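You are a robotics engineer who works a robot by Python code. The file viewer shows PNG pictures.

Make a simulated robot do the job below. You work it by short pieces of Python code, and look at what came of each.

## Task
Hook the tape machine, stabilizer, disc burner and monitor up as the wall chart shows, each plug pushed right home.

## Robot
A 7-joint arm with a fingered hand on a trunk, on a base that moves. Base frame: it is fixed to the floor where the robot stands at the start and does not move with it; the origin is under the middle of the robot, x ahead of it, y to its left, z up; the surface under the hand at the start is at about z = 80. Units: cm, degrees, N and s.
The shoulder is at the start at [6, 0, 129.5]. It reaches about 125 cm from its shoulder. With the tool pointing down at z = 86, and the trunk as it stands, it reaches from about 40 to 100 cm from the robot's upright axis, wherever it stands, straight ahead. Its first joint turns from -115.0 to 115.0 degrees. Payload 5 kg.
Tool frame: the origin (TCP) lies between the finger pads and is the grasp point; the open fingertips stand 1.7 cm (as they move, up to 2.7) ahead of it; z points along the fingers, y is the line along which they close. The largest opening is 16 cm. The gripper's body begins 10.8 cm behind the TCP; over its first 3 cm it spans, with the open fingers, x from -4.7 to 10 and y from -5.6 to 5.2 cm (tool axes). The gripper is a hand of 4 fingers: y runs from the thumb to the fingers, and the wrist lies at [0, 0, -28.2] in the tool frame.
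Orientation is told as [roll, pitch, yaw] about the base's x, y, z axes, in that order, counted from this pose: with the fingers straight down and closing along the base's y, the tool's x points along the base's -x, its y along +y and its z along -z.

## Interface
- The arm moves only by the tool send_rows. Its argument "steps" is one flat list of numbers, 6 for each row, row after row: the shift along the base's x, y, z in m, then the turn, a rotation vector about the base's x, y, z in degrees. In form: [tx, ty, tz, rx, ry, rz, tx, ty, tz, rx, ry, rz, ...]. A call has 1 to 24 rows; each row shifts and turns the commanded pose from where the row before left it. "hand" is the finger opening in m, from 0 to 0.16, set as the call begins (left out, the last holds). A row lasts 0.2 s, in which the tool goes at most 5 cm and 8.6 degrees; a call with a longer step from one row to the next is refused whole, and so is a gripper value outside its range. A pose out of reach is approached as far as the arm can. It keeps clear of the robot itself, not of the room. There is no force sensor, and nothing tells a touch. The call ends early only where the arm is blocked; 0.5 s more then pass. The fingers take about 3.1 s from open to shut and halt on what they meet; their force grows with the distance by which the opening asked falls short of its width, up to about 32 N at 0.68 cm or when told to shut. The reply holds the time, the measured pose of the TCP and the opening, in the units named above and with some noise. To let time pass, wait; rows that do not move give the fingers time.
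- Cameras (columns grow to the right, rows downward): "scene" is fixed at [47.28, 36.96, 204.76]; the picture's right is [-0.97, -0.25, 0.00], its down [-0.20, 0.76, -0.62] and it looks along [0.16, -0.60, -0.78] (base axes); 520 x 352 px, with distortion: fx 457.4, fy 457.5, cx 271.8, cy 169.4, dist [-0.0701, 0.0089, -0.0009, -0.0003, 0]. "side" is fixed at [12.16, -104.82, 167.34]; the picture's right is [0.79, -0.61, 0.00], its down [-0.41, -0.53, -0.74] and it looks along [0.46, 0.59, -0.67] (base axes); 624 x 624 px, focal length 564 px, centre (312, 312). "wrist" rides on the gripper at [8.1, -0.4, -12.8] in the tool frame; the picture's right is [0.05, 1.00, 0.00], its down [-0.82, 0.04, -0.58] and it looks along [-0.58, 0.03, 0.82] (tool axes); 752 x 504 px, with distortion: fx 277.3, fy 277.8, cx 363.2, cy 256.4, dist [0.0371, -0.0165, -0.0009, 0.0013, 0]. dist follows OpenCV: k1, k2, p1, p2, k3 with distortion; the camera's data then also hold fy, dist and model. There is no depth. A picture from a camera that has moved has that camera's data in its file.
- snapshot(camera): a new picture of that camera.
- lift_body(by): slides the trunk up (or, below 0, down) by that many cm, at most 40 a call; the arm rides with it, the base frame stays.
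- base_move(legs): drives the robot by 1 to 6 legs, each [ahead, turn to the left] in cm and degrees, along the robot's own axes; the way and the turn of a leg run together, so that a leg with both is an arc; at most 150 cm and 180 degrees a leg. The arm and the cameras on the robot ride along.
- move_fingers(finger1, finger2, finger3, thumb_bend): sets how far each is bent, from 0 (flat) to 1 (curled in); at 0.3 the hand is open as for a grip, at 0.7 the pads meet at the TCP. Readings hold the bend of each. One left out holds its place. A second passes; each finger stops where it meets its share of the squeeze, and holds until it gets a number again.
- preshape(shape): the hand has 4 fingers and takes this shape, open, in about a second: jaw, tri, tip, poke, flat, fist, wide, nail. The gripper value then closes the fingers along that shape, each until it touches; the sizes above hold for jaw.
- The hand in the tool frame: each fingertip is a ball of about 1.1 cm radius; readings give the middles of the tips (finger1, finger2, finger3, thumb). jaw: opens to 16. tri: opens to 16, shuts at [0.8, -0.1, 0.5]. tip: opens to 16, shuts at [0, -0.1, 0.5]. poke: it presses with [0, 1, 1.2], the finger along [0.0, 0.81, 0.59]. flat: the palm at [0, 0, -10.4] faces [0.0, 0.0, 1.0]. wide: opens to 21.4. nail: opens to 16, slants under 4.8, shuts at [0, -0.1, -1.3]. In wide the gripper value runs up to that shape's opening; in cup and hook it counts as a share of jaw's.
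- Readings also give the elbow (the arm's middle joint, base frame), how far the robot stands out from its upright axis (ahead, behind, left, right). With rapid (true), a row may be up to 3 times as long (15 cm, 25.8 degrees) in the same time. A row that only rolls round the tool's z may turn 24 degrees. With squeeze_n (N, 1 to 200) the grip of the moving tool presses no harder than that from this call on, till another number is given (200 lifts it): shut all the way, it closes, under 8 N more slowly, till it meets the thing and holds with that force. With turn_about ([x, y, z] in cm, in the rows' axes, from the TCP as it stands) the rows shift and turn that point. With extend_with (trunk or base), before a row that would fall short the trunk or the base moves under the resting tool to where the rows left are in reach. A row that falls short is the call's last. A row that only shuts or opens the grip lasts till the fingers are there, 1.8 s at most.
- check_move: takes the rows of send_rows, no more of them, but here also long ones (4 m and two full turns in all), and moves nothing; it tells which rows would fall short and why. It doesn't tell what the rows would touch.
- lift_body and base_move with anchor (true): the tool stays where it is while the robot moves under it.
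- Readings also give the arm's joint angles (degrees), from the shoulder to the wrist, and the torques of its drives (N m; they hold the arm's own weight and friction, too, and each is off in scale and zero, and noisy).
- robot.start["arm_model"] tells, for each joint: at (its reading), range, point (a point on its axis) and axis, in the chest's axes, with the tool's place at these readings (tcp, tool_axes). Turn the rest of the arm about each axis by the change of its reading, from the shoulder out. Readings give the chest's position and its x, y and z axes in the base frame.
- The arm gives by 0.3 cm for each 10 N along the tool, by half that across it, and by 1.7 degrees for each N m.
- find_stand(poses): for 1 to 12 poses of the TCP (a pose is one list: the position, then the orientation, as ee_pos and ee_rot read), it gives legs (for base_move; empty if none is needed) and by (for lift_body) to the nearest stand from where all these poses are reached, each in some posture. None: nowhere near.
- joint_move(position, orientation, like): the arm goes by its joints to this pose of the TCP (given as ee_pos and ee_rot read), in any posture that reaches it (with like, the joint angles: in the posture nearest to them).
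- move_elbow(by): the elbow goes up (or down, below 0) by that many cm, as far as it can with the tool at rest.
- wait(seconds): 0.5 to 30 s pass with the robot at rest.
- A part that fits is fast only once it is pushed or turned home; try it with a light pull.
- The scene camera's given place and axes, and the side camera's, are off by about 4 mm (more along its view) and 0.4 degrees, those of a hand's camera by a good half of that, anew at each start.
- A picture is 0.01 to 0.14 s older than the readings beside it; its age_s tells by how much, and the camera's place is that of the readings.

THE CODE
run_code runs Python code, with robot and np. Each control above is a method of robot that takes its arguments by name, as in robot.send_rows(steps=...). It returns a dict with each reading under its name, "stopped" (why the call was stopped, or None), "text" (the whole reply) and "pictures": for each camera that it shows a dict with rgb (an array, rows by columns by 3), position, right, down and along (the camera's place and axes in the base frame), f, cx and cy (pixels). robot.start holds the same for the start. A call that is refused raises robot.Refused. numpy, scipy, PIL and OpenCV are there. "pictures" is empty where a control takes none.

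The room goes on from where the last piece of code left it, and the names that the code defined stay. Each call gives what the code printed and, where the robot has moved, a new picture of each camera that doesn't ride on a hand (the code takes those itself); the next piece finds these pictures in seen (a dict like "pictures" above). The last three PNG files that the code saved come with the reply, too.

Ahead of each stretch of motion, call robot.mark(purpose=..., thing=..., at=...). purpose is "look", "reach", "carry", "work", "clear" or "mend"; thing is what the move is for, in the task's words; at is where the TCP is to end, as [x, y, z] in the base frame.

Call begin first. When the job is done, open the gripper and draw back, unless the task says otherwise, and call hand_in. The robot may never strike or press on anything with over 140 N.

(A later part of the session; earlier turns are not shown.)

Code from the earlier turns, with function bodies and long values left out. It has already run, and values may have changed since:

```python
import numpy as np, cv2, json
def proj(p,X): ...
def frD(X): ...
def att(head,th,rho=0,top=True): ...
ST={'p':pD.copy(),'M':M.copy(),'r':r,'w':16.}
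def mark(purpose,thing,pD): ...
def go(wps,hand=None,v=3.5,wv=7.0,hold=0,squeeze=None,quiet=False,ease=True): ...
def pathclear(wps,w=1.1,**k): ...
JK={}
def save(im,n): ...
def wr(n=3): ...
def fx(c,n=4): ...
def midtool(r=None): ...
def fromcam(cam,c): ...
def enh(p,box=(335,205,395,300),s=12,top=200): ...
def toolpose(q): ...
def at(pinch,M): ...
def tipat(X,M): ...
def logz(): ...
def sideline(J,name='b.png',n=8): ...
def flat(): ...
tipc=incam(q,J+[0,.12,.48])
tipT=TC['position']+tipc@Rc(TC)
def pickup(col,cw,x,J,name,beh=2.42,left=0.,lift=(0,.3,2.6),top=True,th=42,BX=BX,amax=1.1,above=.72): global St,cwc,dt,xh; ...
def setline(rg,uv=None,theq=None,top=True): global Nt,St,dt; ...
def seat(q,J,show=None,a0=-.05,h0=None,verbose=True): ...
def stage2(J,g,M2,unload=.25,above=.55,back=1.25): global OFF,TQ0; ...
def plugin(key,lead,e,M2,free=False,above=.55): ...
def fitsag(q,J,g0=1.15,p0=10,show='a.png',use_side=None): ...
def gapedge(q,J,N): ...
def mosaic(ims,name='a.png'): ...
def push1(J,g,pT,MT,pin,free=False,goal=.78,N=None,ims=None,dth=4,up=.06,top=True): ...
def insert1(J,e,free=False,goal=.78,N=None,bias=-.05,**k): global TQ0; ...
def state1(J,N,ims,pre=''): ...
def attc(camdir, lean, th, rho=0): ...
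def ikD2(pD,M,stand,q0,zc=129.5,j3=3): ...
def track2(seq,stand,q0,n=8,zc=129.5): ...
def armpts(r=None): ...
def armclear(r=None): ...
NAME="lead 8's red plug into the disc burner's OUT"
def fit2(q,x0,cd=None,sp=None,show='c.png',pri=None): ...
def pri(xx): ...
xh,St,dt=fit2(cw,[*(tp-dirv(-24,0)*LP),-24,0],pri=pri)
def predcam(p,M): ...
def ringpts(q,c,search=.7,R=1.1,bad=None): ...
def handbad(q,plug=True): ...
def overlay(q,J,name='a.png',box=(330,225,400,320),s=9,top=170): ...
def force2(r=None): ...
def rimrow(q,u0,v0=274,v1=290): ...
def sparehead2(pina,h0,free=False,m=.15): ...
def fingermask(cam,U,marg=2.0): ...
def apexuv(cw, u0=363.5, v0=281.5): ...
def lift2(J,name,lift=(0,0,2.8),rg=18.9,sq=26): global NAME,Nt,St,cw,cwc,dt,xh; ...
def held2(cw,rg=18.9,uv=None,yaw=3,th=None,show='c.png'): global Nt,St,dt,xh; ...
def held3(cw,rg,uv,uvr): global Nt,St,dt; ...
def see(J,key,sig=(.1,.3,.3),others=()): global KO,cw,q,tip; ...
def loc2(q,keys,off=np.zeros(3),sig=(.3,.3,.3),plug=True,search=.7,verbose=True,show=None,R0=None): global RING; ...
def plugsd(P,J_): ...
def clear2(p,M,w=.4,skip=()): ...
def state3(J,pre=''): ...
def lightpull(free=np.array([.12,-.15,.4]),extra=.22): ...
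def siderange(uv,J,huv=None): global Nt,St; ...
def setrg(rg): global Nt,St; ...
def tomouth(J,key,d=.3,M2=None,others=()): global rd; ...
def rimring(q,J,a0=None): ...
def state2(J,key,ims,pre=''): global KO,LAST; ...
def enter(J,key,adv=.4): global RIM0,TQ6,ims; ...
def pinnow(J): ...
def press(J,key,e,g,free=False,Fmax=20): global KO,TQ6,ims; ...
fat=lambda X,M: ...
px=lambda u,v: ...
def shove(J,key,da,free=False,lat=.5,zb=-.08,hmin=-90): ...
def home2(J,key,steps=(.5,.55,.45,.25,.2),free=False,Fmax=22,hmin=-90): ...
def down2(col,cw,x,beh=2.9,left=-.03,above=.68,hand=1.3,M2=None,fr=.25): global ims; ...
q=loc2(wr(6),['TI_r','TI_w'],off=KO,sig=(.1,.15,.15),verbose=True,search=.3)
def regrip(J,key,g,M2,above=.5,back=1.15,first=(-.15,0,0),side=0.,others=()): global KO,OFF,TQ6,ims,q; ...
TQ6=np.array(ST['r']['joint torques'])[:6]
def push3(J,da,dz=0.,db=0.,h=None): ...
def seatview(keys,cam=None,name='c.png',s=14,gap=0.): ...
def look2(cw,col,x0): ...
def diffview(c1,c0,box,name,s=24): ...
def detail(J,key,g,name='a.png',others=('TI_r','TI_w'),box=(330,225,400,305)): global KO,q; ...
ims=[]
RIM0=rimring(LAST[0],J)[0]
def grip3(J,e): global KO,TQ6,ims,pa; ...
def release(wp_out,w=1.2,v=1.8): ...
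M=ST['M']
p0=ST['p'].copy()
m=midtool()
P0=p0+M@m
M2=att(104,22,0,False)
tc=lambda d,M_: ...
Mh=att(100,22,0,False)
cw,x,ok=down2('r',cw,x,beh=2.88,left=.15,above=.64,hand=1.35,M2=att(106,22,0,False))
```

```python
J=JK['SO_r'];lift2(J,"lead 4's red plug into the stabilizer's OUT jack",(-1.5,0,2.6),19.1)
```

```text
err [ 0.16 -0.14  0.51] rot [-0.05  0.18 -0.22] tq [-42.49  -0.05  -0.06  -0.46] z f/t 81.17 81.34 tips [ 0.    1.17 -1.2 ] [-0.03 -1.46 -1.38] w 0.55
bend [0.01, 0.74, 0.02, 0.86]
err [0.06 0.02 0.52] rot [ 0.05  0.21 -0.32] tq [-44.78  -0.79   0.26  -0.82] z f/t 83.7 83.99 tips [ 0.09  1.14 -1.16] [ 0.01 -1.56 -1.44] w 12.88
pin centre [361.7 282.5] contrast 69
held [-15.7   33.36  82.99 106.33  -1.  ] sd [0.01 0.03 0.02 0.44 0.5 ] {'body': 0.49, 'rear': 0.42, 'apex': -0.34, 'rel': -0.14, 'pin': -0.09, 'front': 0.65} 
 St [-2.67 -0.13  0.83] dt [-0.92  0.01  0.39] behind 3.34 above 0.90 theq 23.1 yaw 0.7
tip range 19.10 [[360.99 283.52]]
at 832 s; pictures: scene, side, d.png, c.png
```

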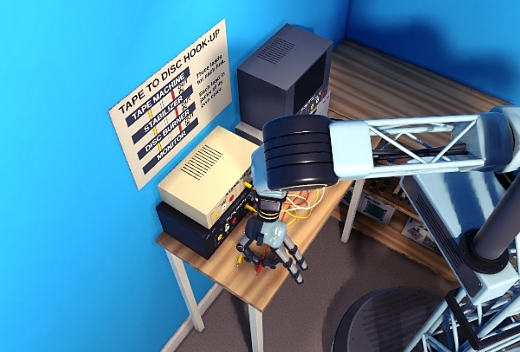

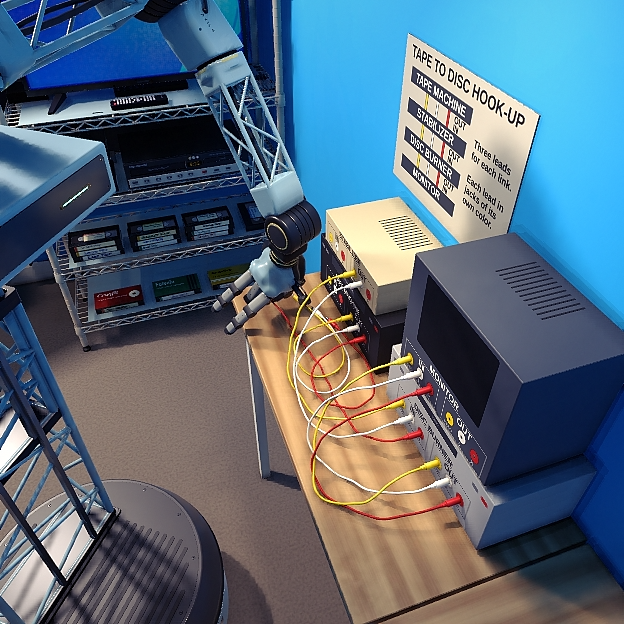

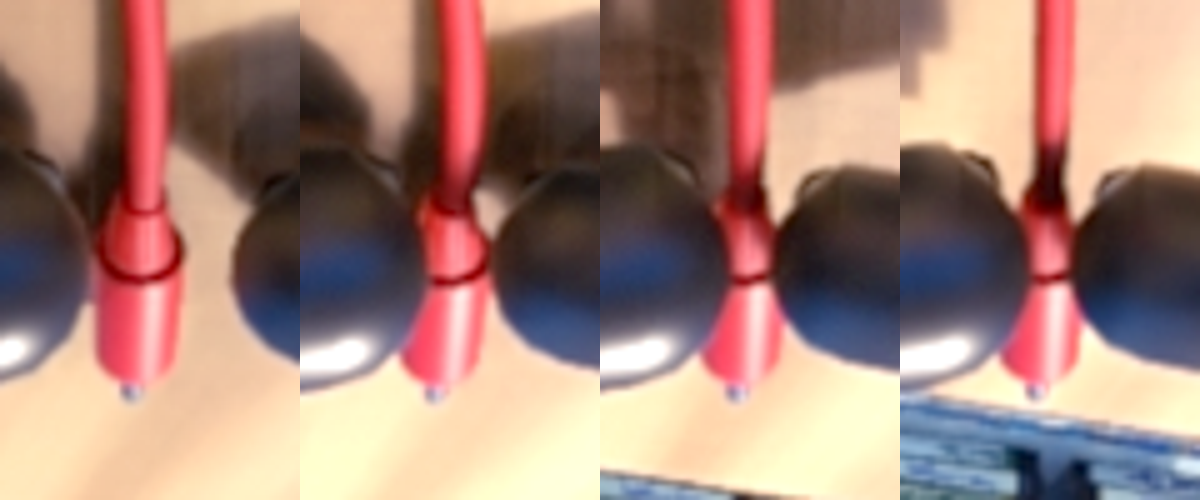

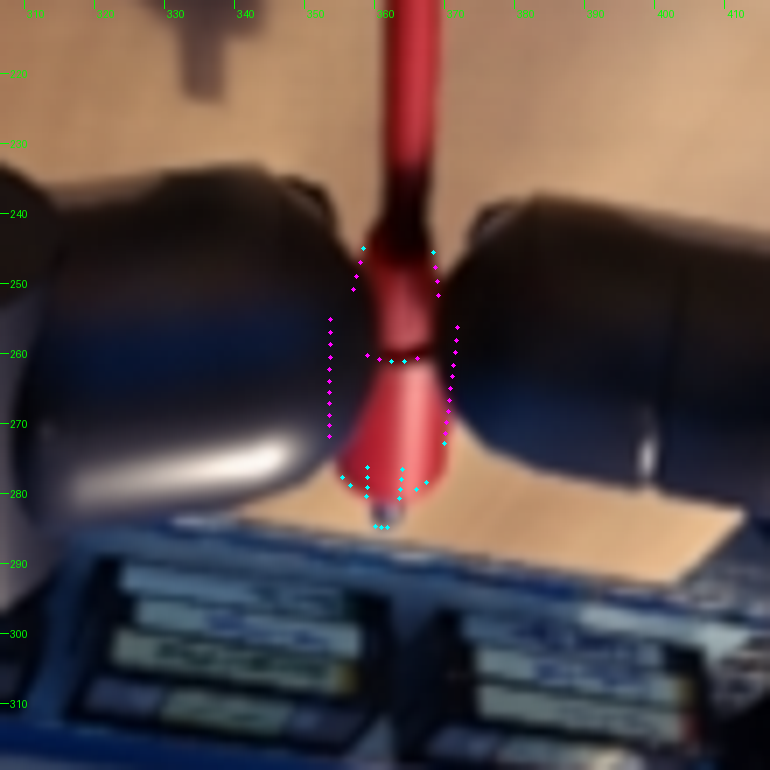

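```python
held3(cw,19.1,(361.6,282.6),(364.3,243))
OFF=np.array([-.25,-.22,.3]);Mg=att(3,22,6,False)
w=[at(np.array([-22.5,29.5,85.5]),att(100,22,1,False)),at(np.array([-29,21,88.5]),att(72,22,3,False)),at(np.array([-25,11,96.5]),att(30,22,5,False)),at(np.array([-15,9.3,98.6]),att(7,22,6,False)),tipat(J+[-3.2,0,.15],Mg)]
print(pathclear(w,w=.4,v=2,wv=5))
mark('carry',NAME,w[-1][0]);go(w[:3],v=2,wv=5,quiet=True,ease=True);logz();armclear()
cw=wr(3);cd=fx('side',8)
save(enh(cw,(335,215,395,300),8,190),'a.png');save(enh(cd,(215,235,430,490),4,240),'b.png')
```

```text
tip range 19.10 [[361.53 283.67]]
behind 3.33 above 0.94 side 0.08 theq 22.4 yaw 0.6
(29, [('thumb/table', 2.1), ('f2/table', 2.1), ('f2/SO_w', 3.5), ('f1/table', 4.2), ('f3/stab', 4.4), ('f2/SO_y', 4.7)])
err [ 0.06 -0.15  0.57] rot [ 0.05 -0.07 -0.07] tq [-35.63   4.45   0.33  -0.92] z f/t 96.77 96.82 tips [ 0.09  1.14 -1.16] [ 0.01 -1.56 -1.44] w 13.02
elbow [-23.97  25.85 161.62] wrist [-32.47   4.27 121.66] j6 pt [-32.4    4.27 121.56] j5 pt [-23.92  19.48 147.61] {'mon': 26.4, 'stab': 27.4, 'wall': 41.9}
at 836 s; pictures: scene, side, a.png, b.png
```

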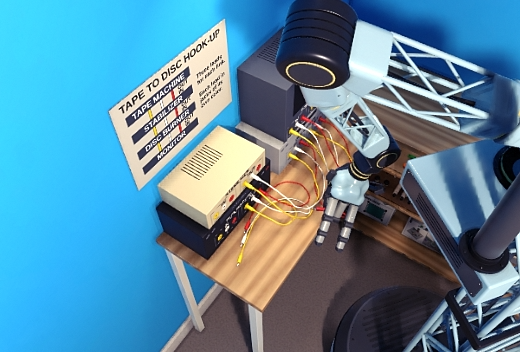

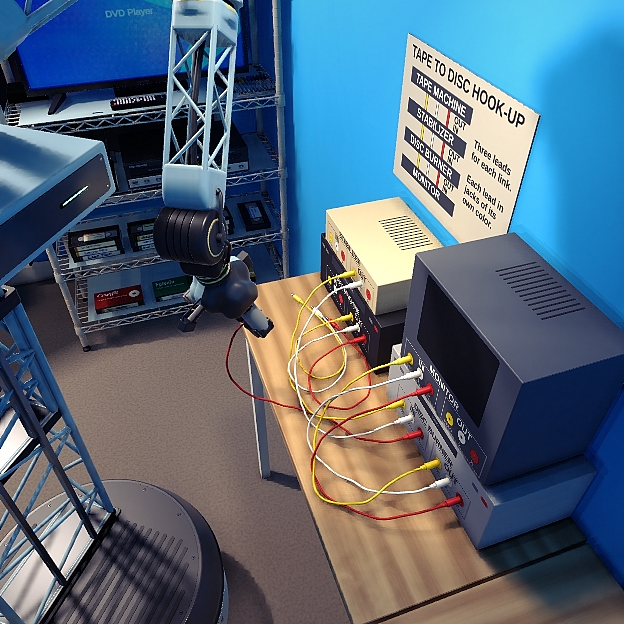

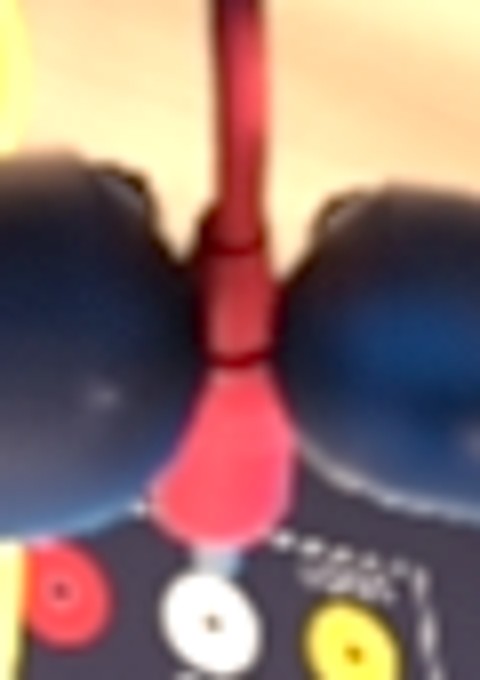

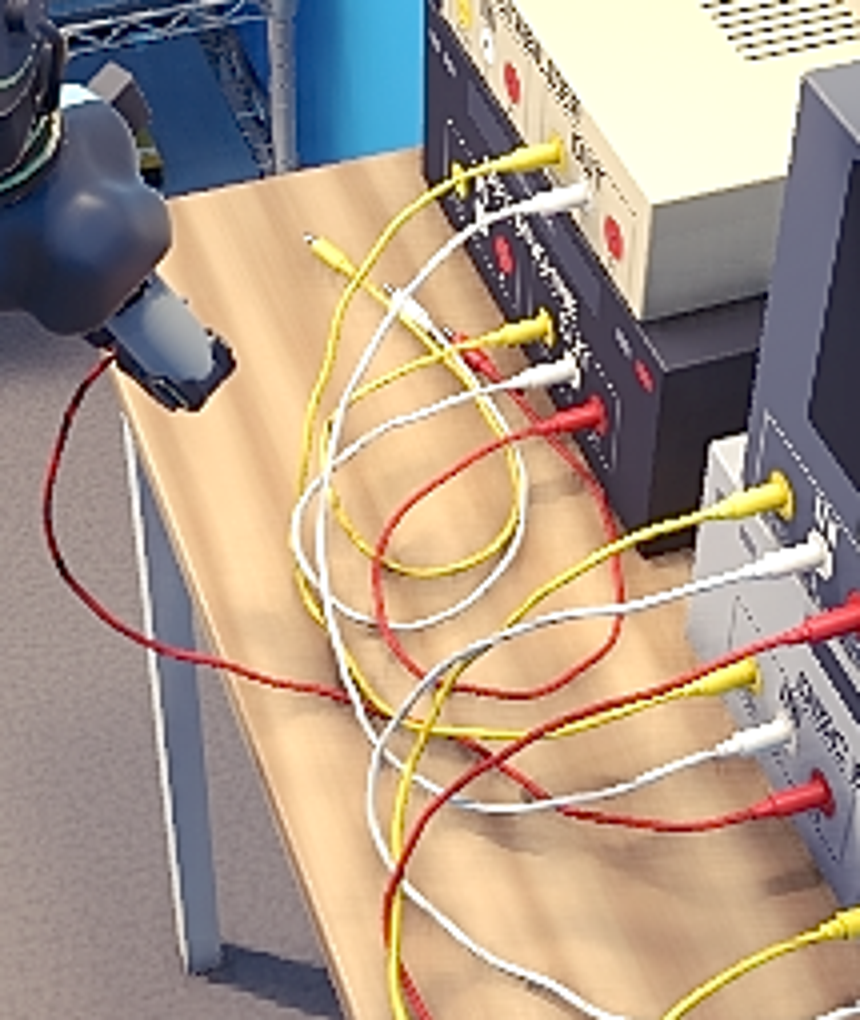

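```python
cd0=cd
go(w[3:],v=1.8,wv=5,quiet=True);logz()
KO=np.array([-.33,-.09,-.18])
see(J,'SO_r',sig=(.3,.3,.3),others=('TI_r','TI_w','SI_r'))
save(enh(cw,(335,215,395,300),10,230),'c.png')
u=proj(cd0,frD(J))[0];print(u);u=u.astype(int);diffview(fx('side',16),cd0,(u[0]-26,u[1]-6,u[0]+6,u[1]+10),'b.png')
```

```text
err [-0.1  -0.02  0.38] rot [ 0.03 -0.03  0.04] tq [-40.01  -1.51   0.45  -0.91] z f/t 97.87 97.87 tips [ 0.09  1.14 -1.16] [ 0.01 -1.56 -1.44] w 13.02
rings [('SO_r', 66, 1.1, 150), ('TI_r', 50, 1.071, 91), ('TI_w', 72, 1.087, 318), ('SI_r', 13, 1.302, 285)] off [-0.18 -0.19 -0.2 ] rms 1.00
to hole [ 3.18  0.02 -0.14]
side px per cm z [ 0.35 -3.96]
[367.93 294.08]
at 839 s; pictures: scene, side, a.png, c.png, b.png
```

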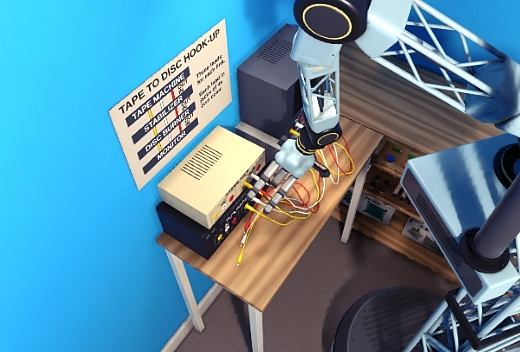

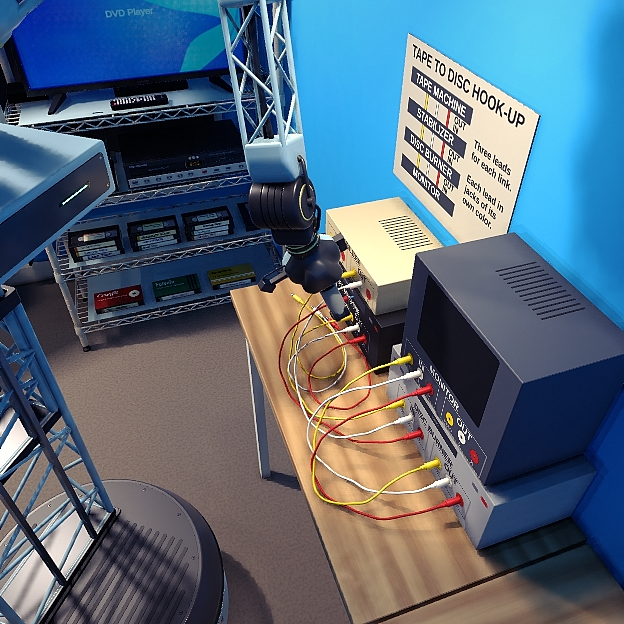

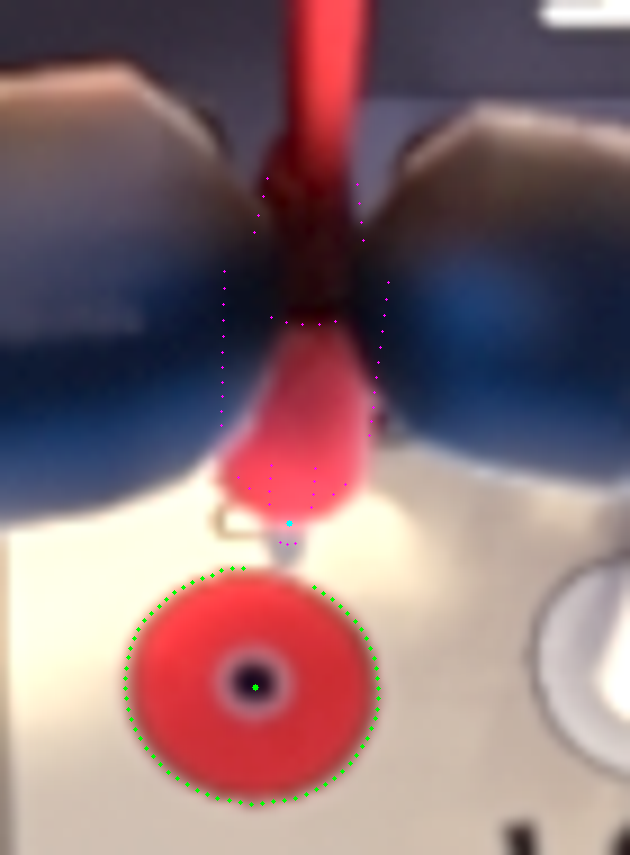

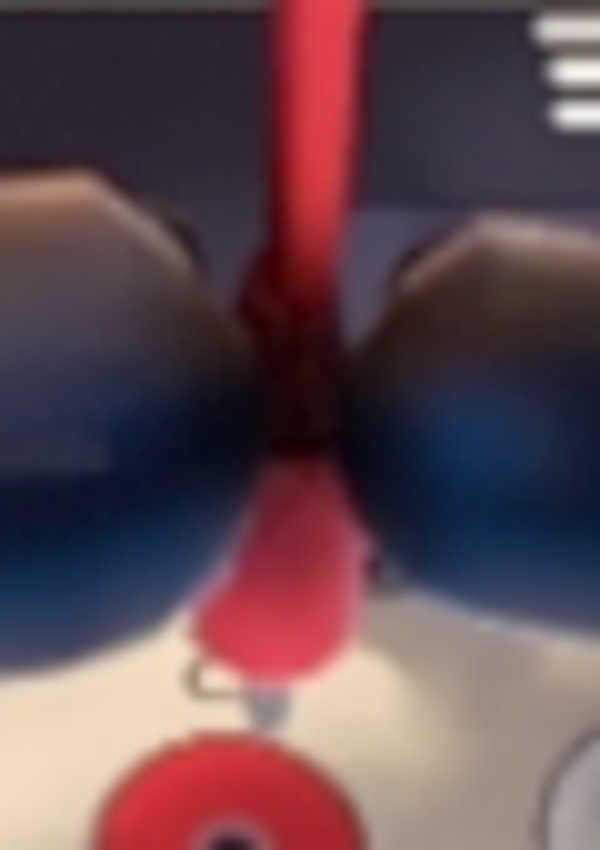

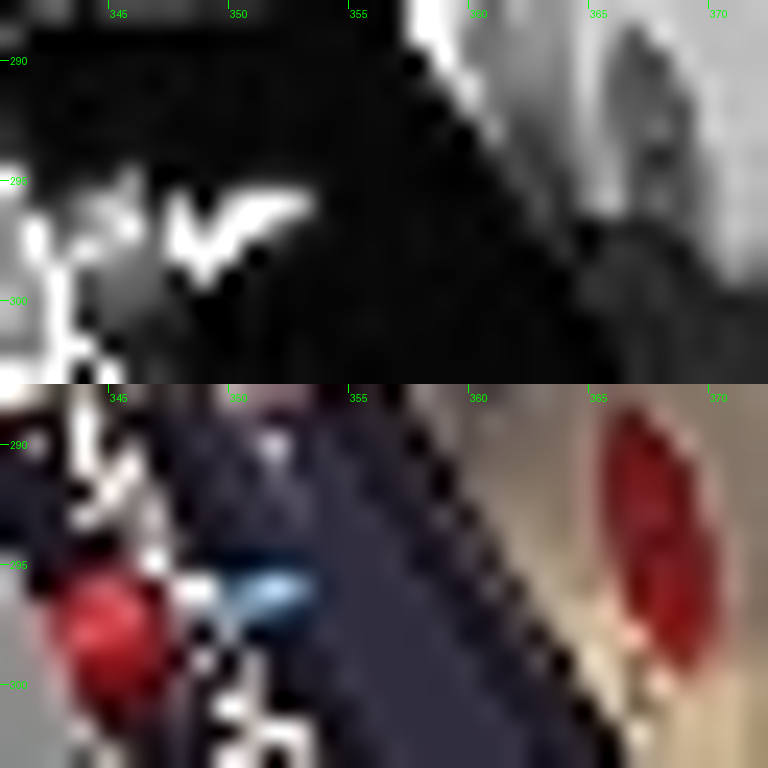

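```python
held3(cw,19.1,(361.1,285.1),(364.2,242.5))
KO=np.array([-.25,-.15,-.2]);see(J,'SO_r',sig=(.3,.3,.3),others=('TI_r','TI_w'))
rg=siderange((353.7,296.2),J,huv=(368.0,294.1));print(rg)
```

```text
tip range 19.10 [[361.02 286.26]]
behind 3.36 above 1.03 side 0.08 theq 19.4 yaw 0.3
rings [('SO_r', 66, 1.102, 149), ('TI_r', 51, 1.065, 90), ('TI_w', 72, 1.088, 318)] off [-0.2  -0.19 -0.18] rms 0.47
to hole [ 3.12  0.06 -0.32]
side px per cm z [ 0.35 -3.96]
range 19.17 miss 0.27 px
19.170000000000215
at 839 s; pictures: a.png, b.png
```

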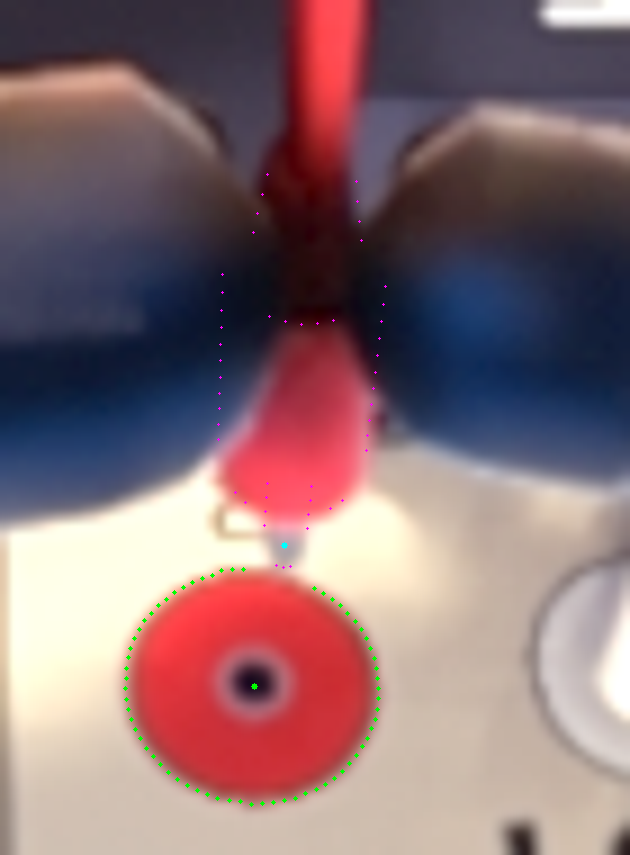

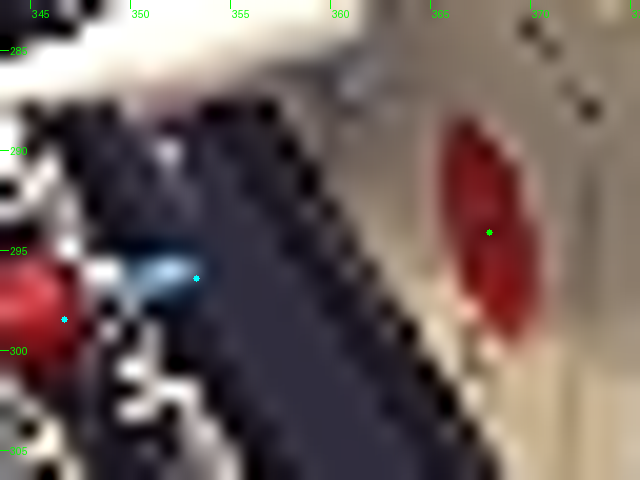

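```python
tomouth(J,'SO_r',M2=att(1.5,20,6,False),d=.35,others=('TI_w',));print(clear2(*toolpose(q),skip=()))
```

```text
rings [('SO_r', 37, 1.08, 93), ('TI_w', 59, 1.082, 280)] off [-0.4  -0.26 -0.17] rms 0.74
to hole [ 0.12  0.08 -0.37]
side px per cm z [ 0.35 -3.96]
[('f3/stab', 1.35), ('f2/SO_w', 1.54), ('f2/SO_y', 3.47), ('thumb/stab', 3.6)]
at 841 s; pictures: scene, side, a.png, b.png
```

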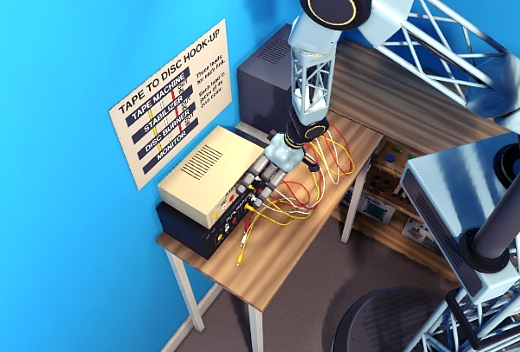

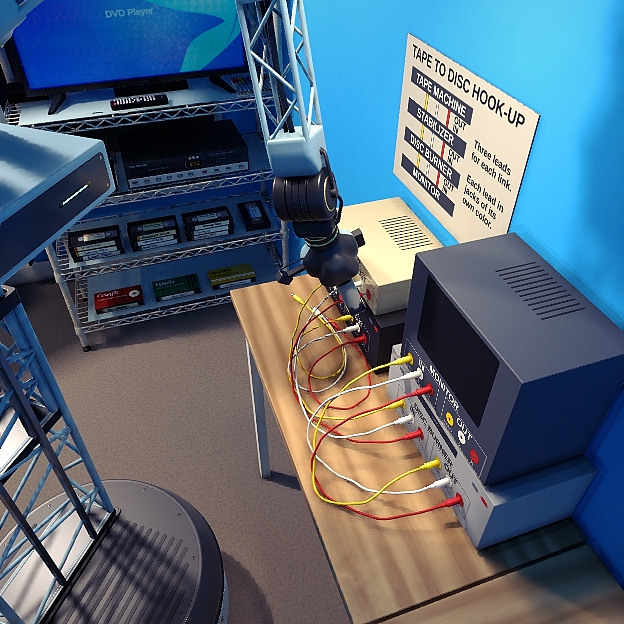

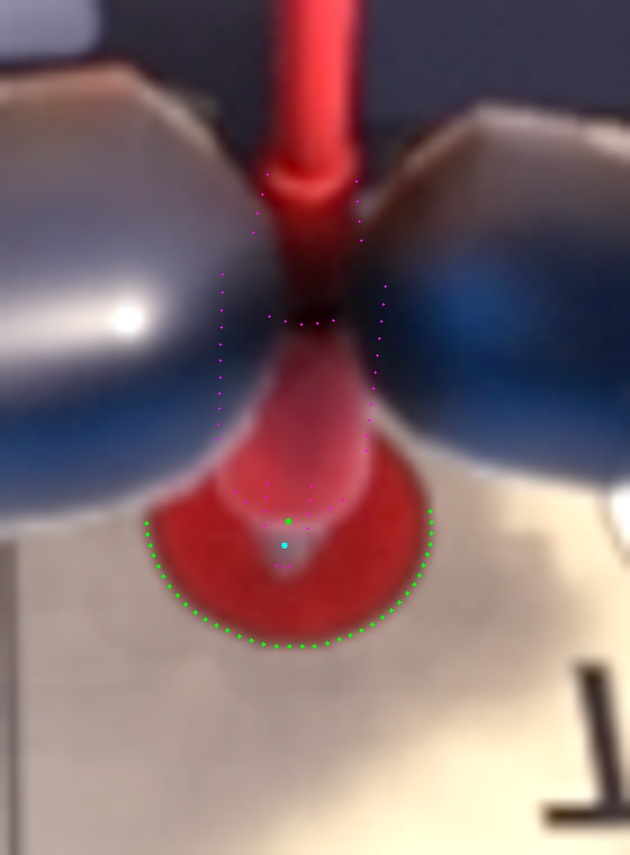

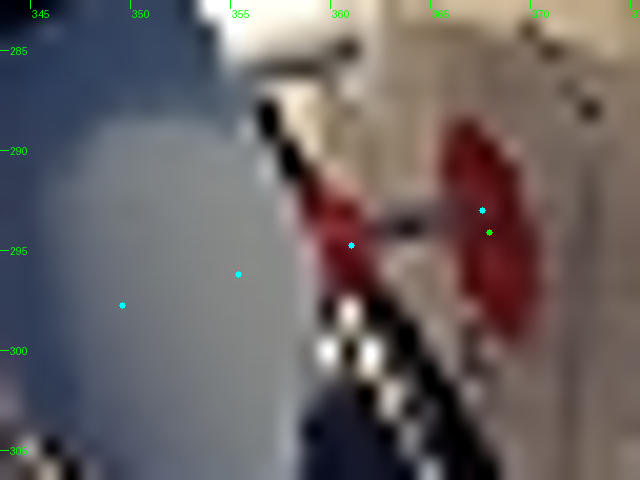

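```python
save(enh(cw,(345,270,380,300),24,150),'c.png')
held3(cw,19.08,(361.0,286.0),(364.1,242.0))
KO=np.array([-.25,-.2,-.2]);see(J,'SO_r',sig=(.03,.3,.3));pT,MT=toolpose(q);print(J-(fromcam(q,tipc)-MT@dt*.16),ST['r']['joint torques'])
```

```text
tip range 19.08 [[360.92 287.2 ]]
behind 3.35 above 1.07 side 0.07 theq 18.1 yaw 0.3
rings [('SO_r', 37, 1.095, 97)] off [-0.25 -0.25 -0.21] rms 0.13
to hole [-0.03  0.08 -0.39]
side px per cm z [ 0.35 -3.96]
[ 0.13  0.08 -0.39] [-0.25, -42.13, -2.73, -3.11, 0.36, -0.56, -0.07]
at 841 s; pictures: c.png, a.png, b.png
```

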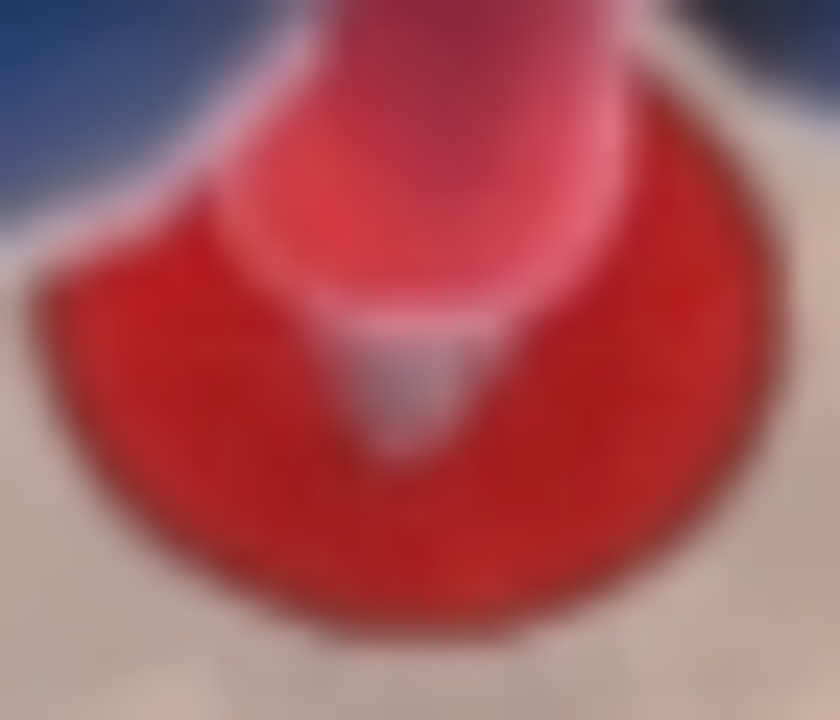

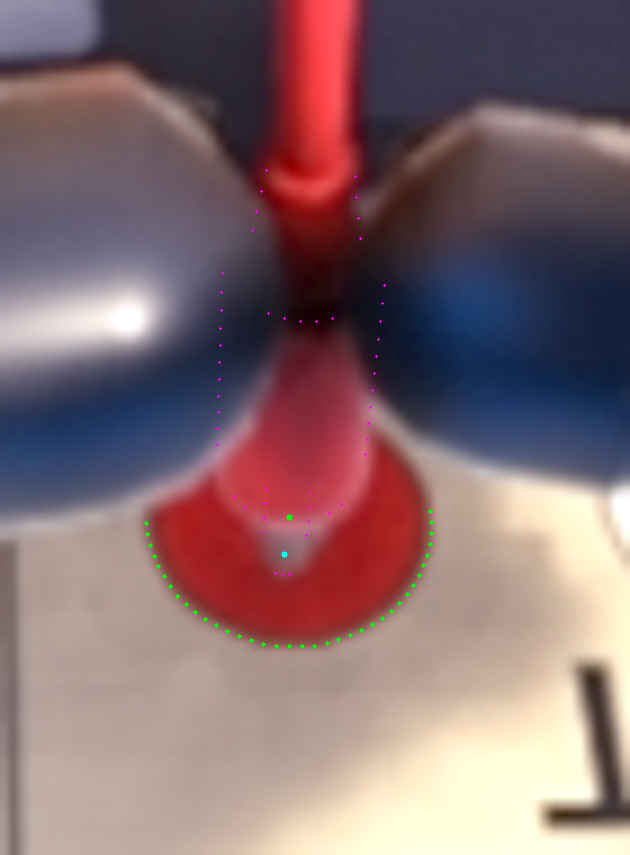

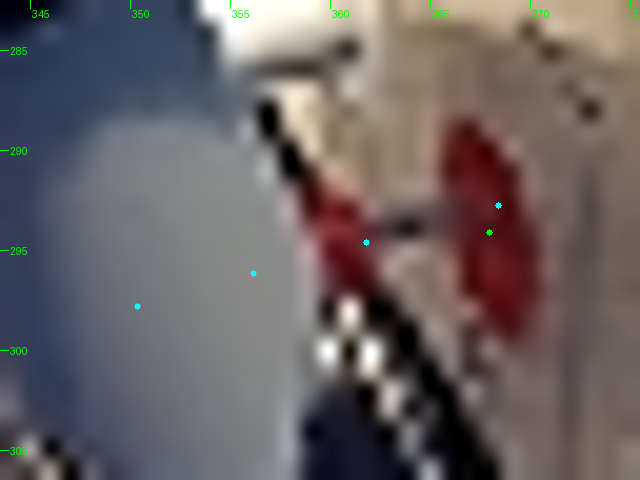

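```python
KO=np.array([-.33,-.25,-.17]);q=loc2(cw,['SO_r'],off=KO,sig=(.01,.3,.3));KO=q['off'].copy();pT,MT=toolpose(q);e=J-(fromcam(q,tipc)-MT@dt*.16);print(e)
def enter2(J,key,e,M2=None,adv=.45,first=None):
    global TQ6,ims,RIM0
    RIM0=rimring(q,J)[0];ims=[];TQ6=np.array(ST['r']['joint torques'])[:6];M=ST['M'];M2=M if M2 is None else M2;cT=tipT-dt*.16
    p1=ST['p']+M@cT-M2@cT+e;first=np.array([-max(.12,min(e[0],.25)),0,.0]) if first is None else first
    go([(p1+first,M2),(p1,M2),(p1+[adv,0,0],M2)],v=.2,wv=1.5,quiet=True);r=state2(J,key,ims,'in');mosaic(ims);return r
r=enter2(J,'SO_r',e,att(1.5,19.2,6,False))
detail(J,'SO_r',.95,name='c.png',others=())
```

```text
rings [('SO_r', 37, 1.101, 97)] off [-0.33 -0.25 -0.16] rms 0.13
[ 0.21  0.09 -0.43]
in F [3.2 0.1 0.4] t7 0.05 pinch [-4.45 -0.32  0.92] nail [-0.13 -0.14] sep 2.70 slip -1.9px gap vis 1.25 kin 1.08 (19 40) [42]
rings [('SO_r', 42, 1.12, 76)] off [-0.33 -0.16 -0.09] rms 0.15
pinch [-4.45 -0.32  0.92] [ 1.25 19.45  6.18]
at 842 s; pictures: scene, side, a.png, c.png, b.png
```

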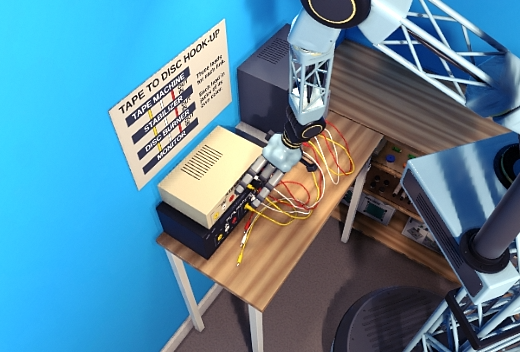

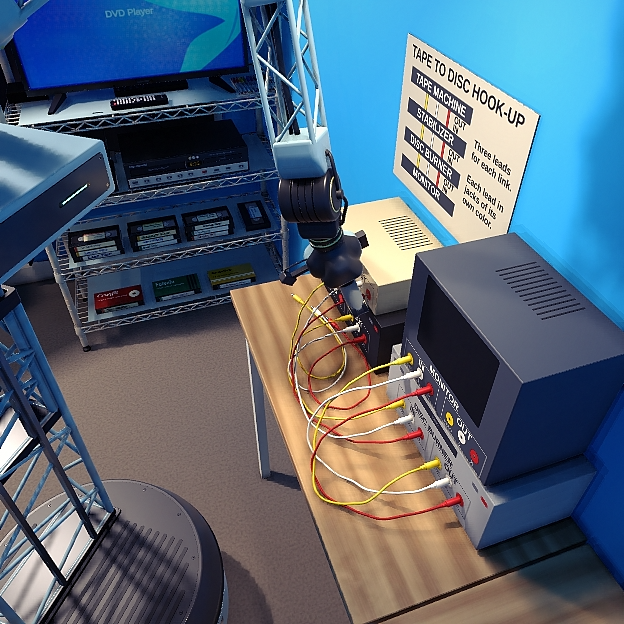

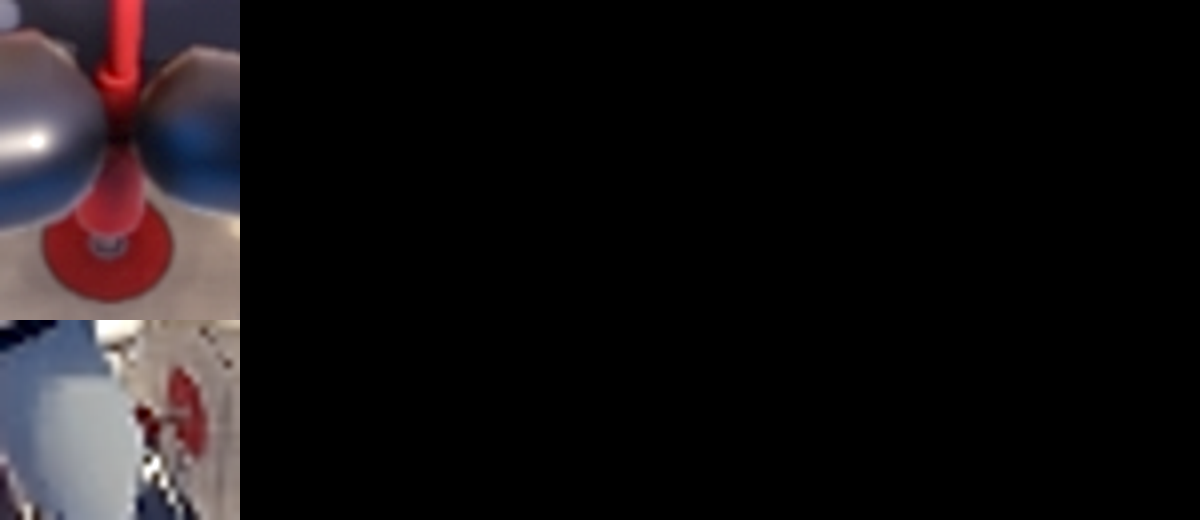

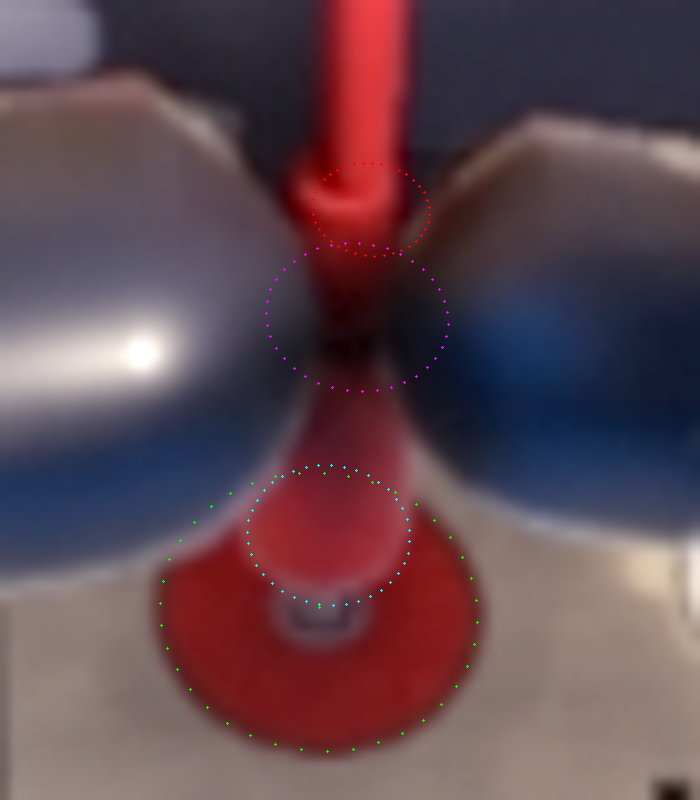

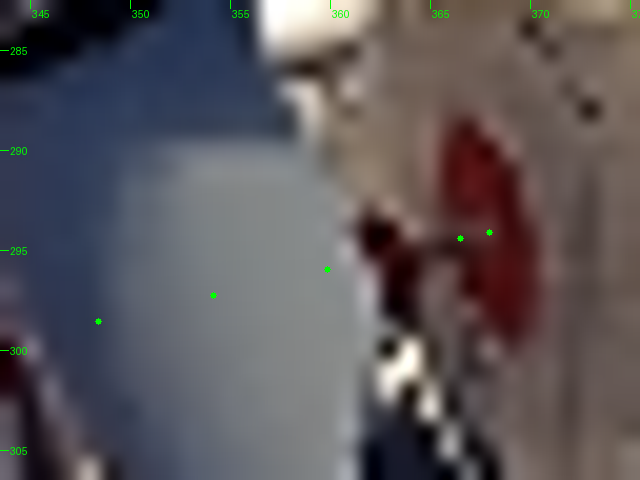

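```python
RIM0=rimring(q,J)[0];ims=[];r=state2(J,'SO_r',ims,'now')
r=shove(J,'SO_r',.42,zb=.03,lat=.7)
ST['r']=robot.send_rows(steps=[0.]*6,hand=0.,squeeze_n=30);ST['w']=0;flat()
r=state2(J,'SO_r',ims,'resq');mosaic(ims)
```

```text
now F [3.2 0.1 0.4] t7 0.05 pinch [-4.45 -0.32  0.92] nail [-0.13 -0.14] sep 2.70 slip 0.0px gap vis 1.24 kin 1.08 (19 42) [42]
push 0.42 h1.8 F [3.4 0.7 0.1] t7 -0.02 pinch [-3.97 -0.22  1.03] nail [-0.04 -0.03] sep 2.70 slip 2.7px gap vis 0.88 kin 0.60 (16 36) [35]
bend [0.0, 0.74, 0.0, 0.86]
resq F [3.6 1.5 0.5] t7 -0.09 pinch [-3.88 -0.19  1.  ] nail [-0.07  0.01] sep 2.62 slip 0.5px gap vis 0.41 kin 0.60 (17 30) [34]
at 845 s; pictures: scene, side, a.png
```

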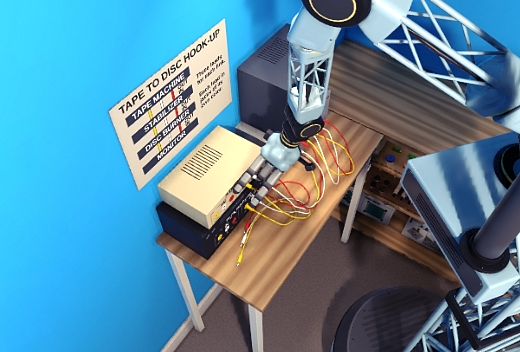

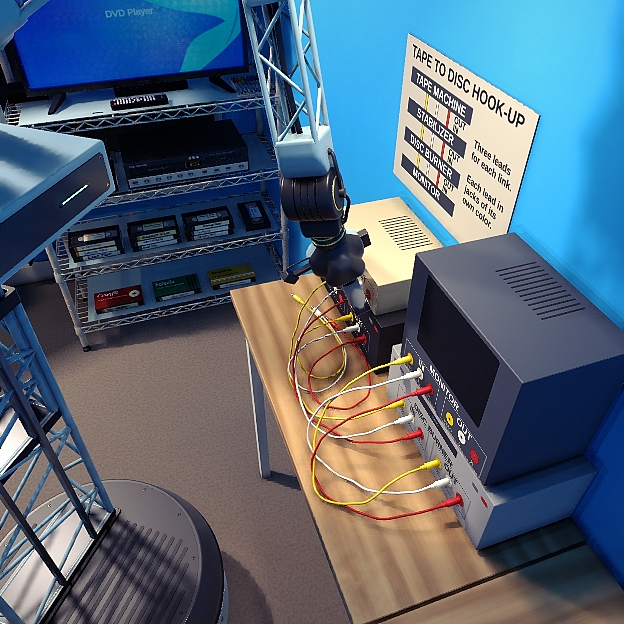

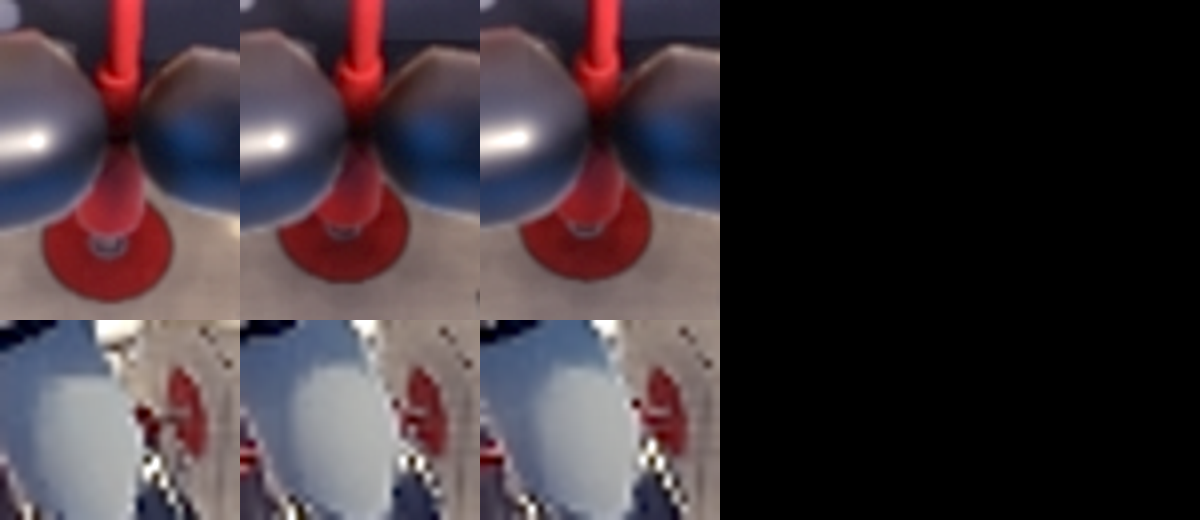

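```python
RIM0=281.0
r=shove(J,'SO_r',.55,zb=-.03)
if r[4][0]<19 and r[7]<2.2: r=shove(J,'SO_r',.45,zb=-.05)
```

```text
push 0.55 h5.0 F [9.4 2.5 0.4] t7 -0.12 pinch [-3.55 -0.37  1.01] nail [-0.2  0. ] sep 2.51 slip 1.2px gap vis 0.74 kin 0.31 (13 22) [26]
push 0.45 h5.9 F [11.9  5.2 -2.6] t7 -0.20 pinch [-3.21 -0.16  1.03] nail [0.   0.02] sep 2.51 slip 1.1px gap vis 0.47 kin -0.01 (7 16) []
at 848 s; pictures: scene, side, a.png
```

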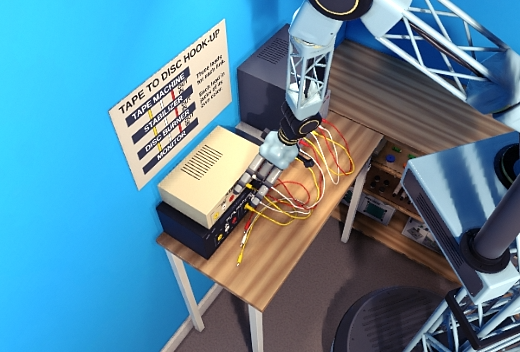

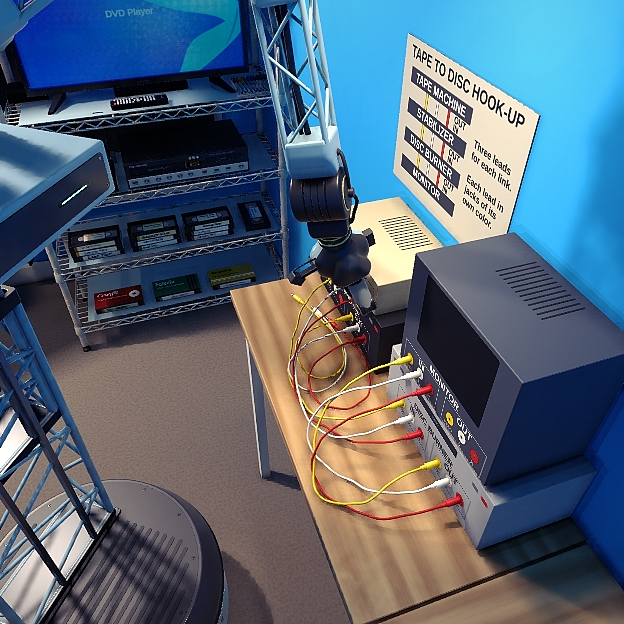

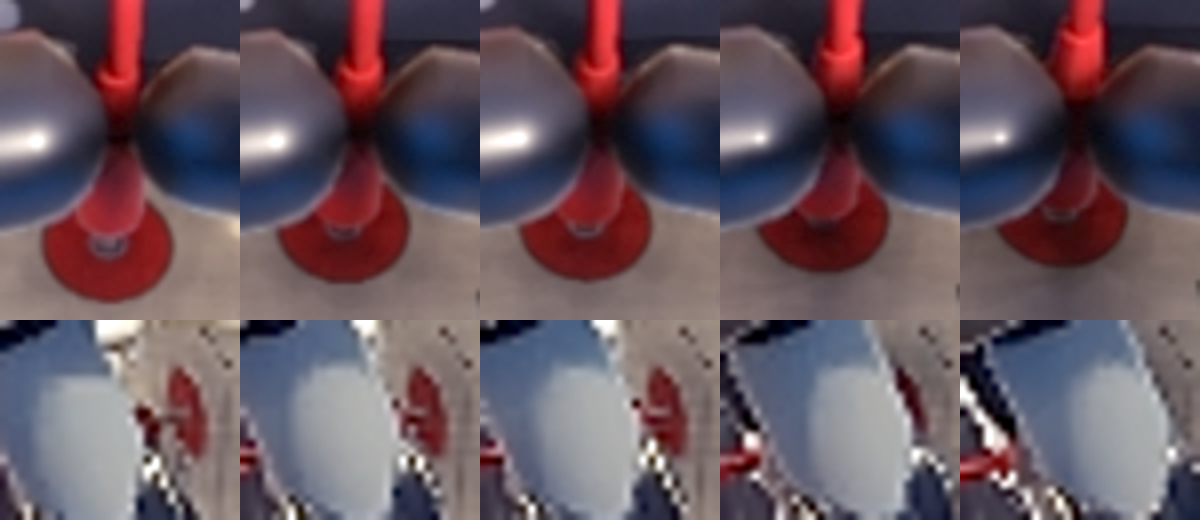

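```python
g=.72;KO=np.array([-.33,-.16,-.12])
e=regrip(J,'SO_r',g,att(2,40,4,False),first=(-.3,-.15,.12),side=-.15,above=.33);print(e);print(clear2(*toolpose(q),w=1.15))
```

```text
rings [('SO_r', 33, 1.124, 67)] off [-0.33 -0.1  -0.15] rms 0.37
pinch [-4.44 -0.07  0.42] want [-4.29 -0.15  0.33]
[ 0.15 -0.08 -0.09]
[('f2/SO_w', 0.52), ('f3/stab', 1.45), ('f2/SO_y', 2.45), ('thumb/stab', 3.08)]
at 851 s; pictures: scene, side, a.png, b.png
```

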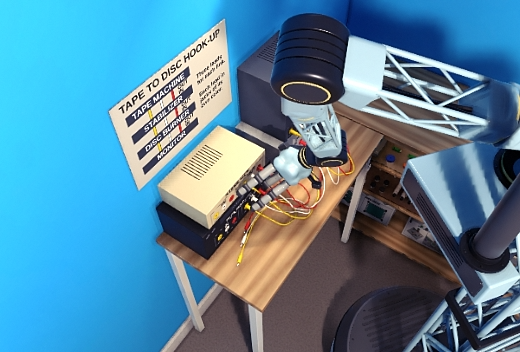

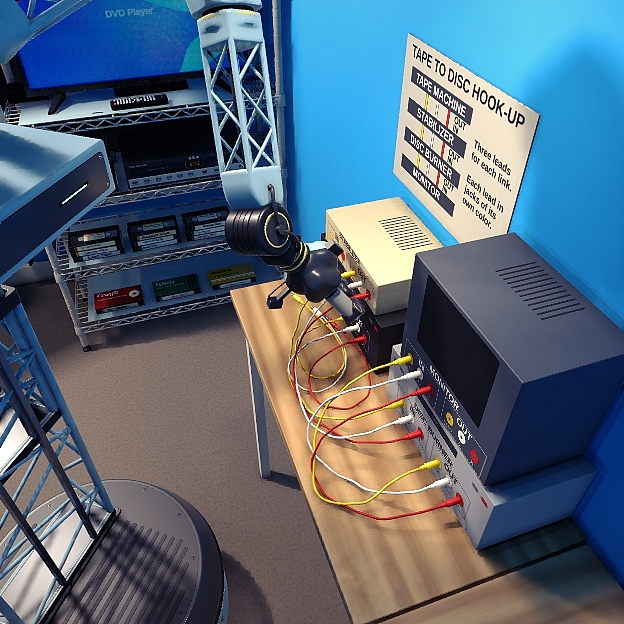

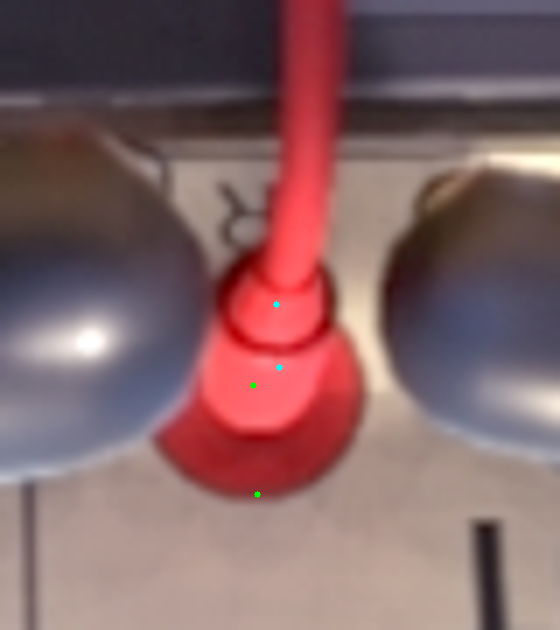

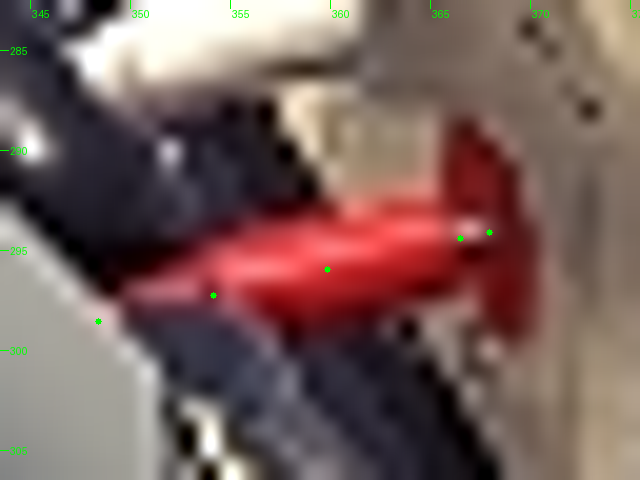

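```python
grip3(J,np.array([.1,-.03,0.]))
pin,F=push3(J,g+.6,dz=.1,db=.05,h=2.5);sideline(J,'c.png',10)
```

```text
bend [0.0, 0.74, 0.0, 0.85]
closed F [ 1.8  0.8 -1. ] t7 -0.10 pinch [-4.26 -0.05  0.43] sep 2.60
push 1.32 F [23.8  0.4  0.3] t7 0.05 pinch [-3.67  0.01  0.57] sep 2.40
travel 0.64
at 857 s; pictures: scene, side, a.png, c.png
```

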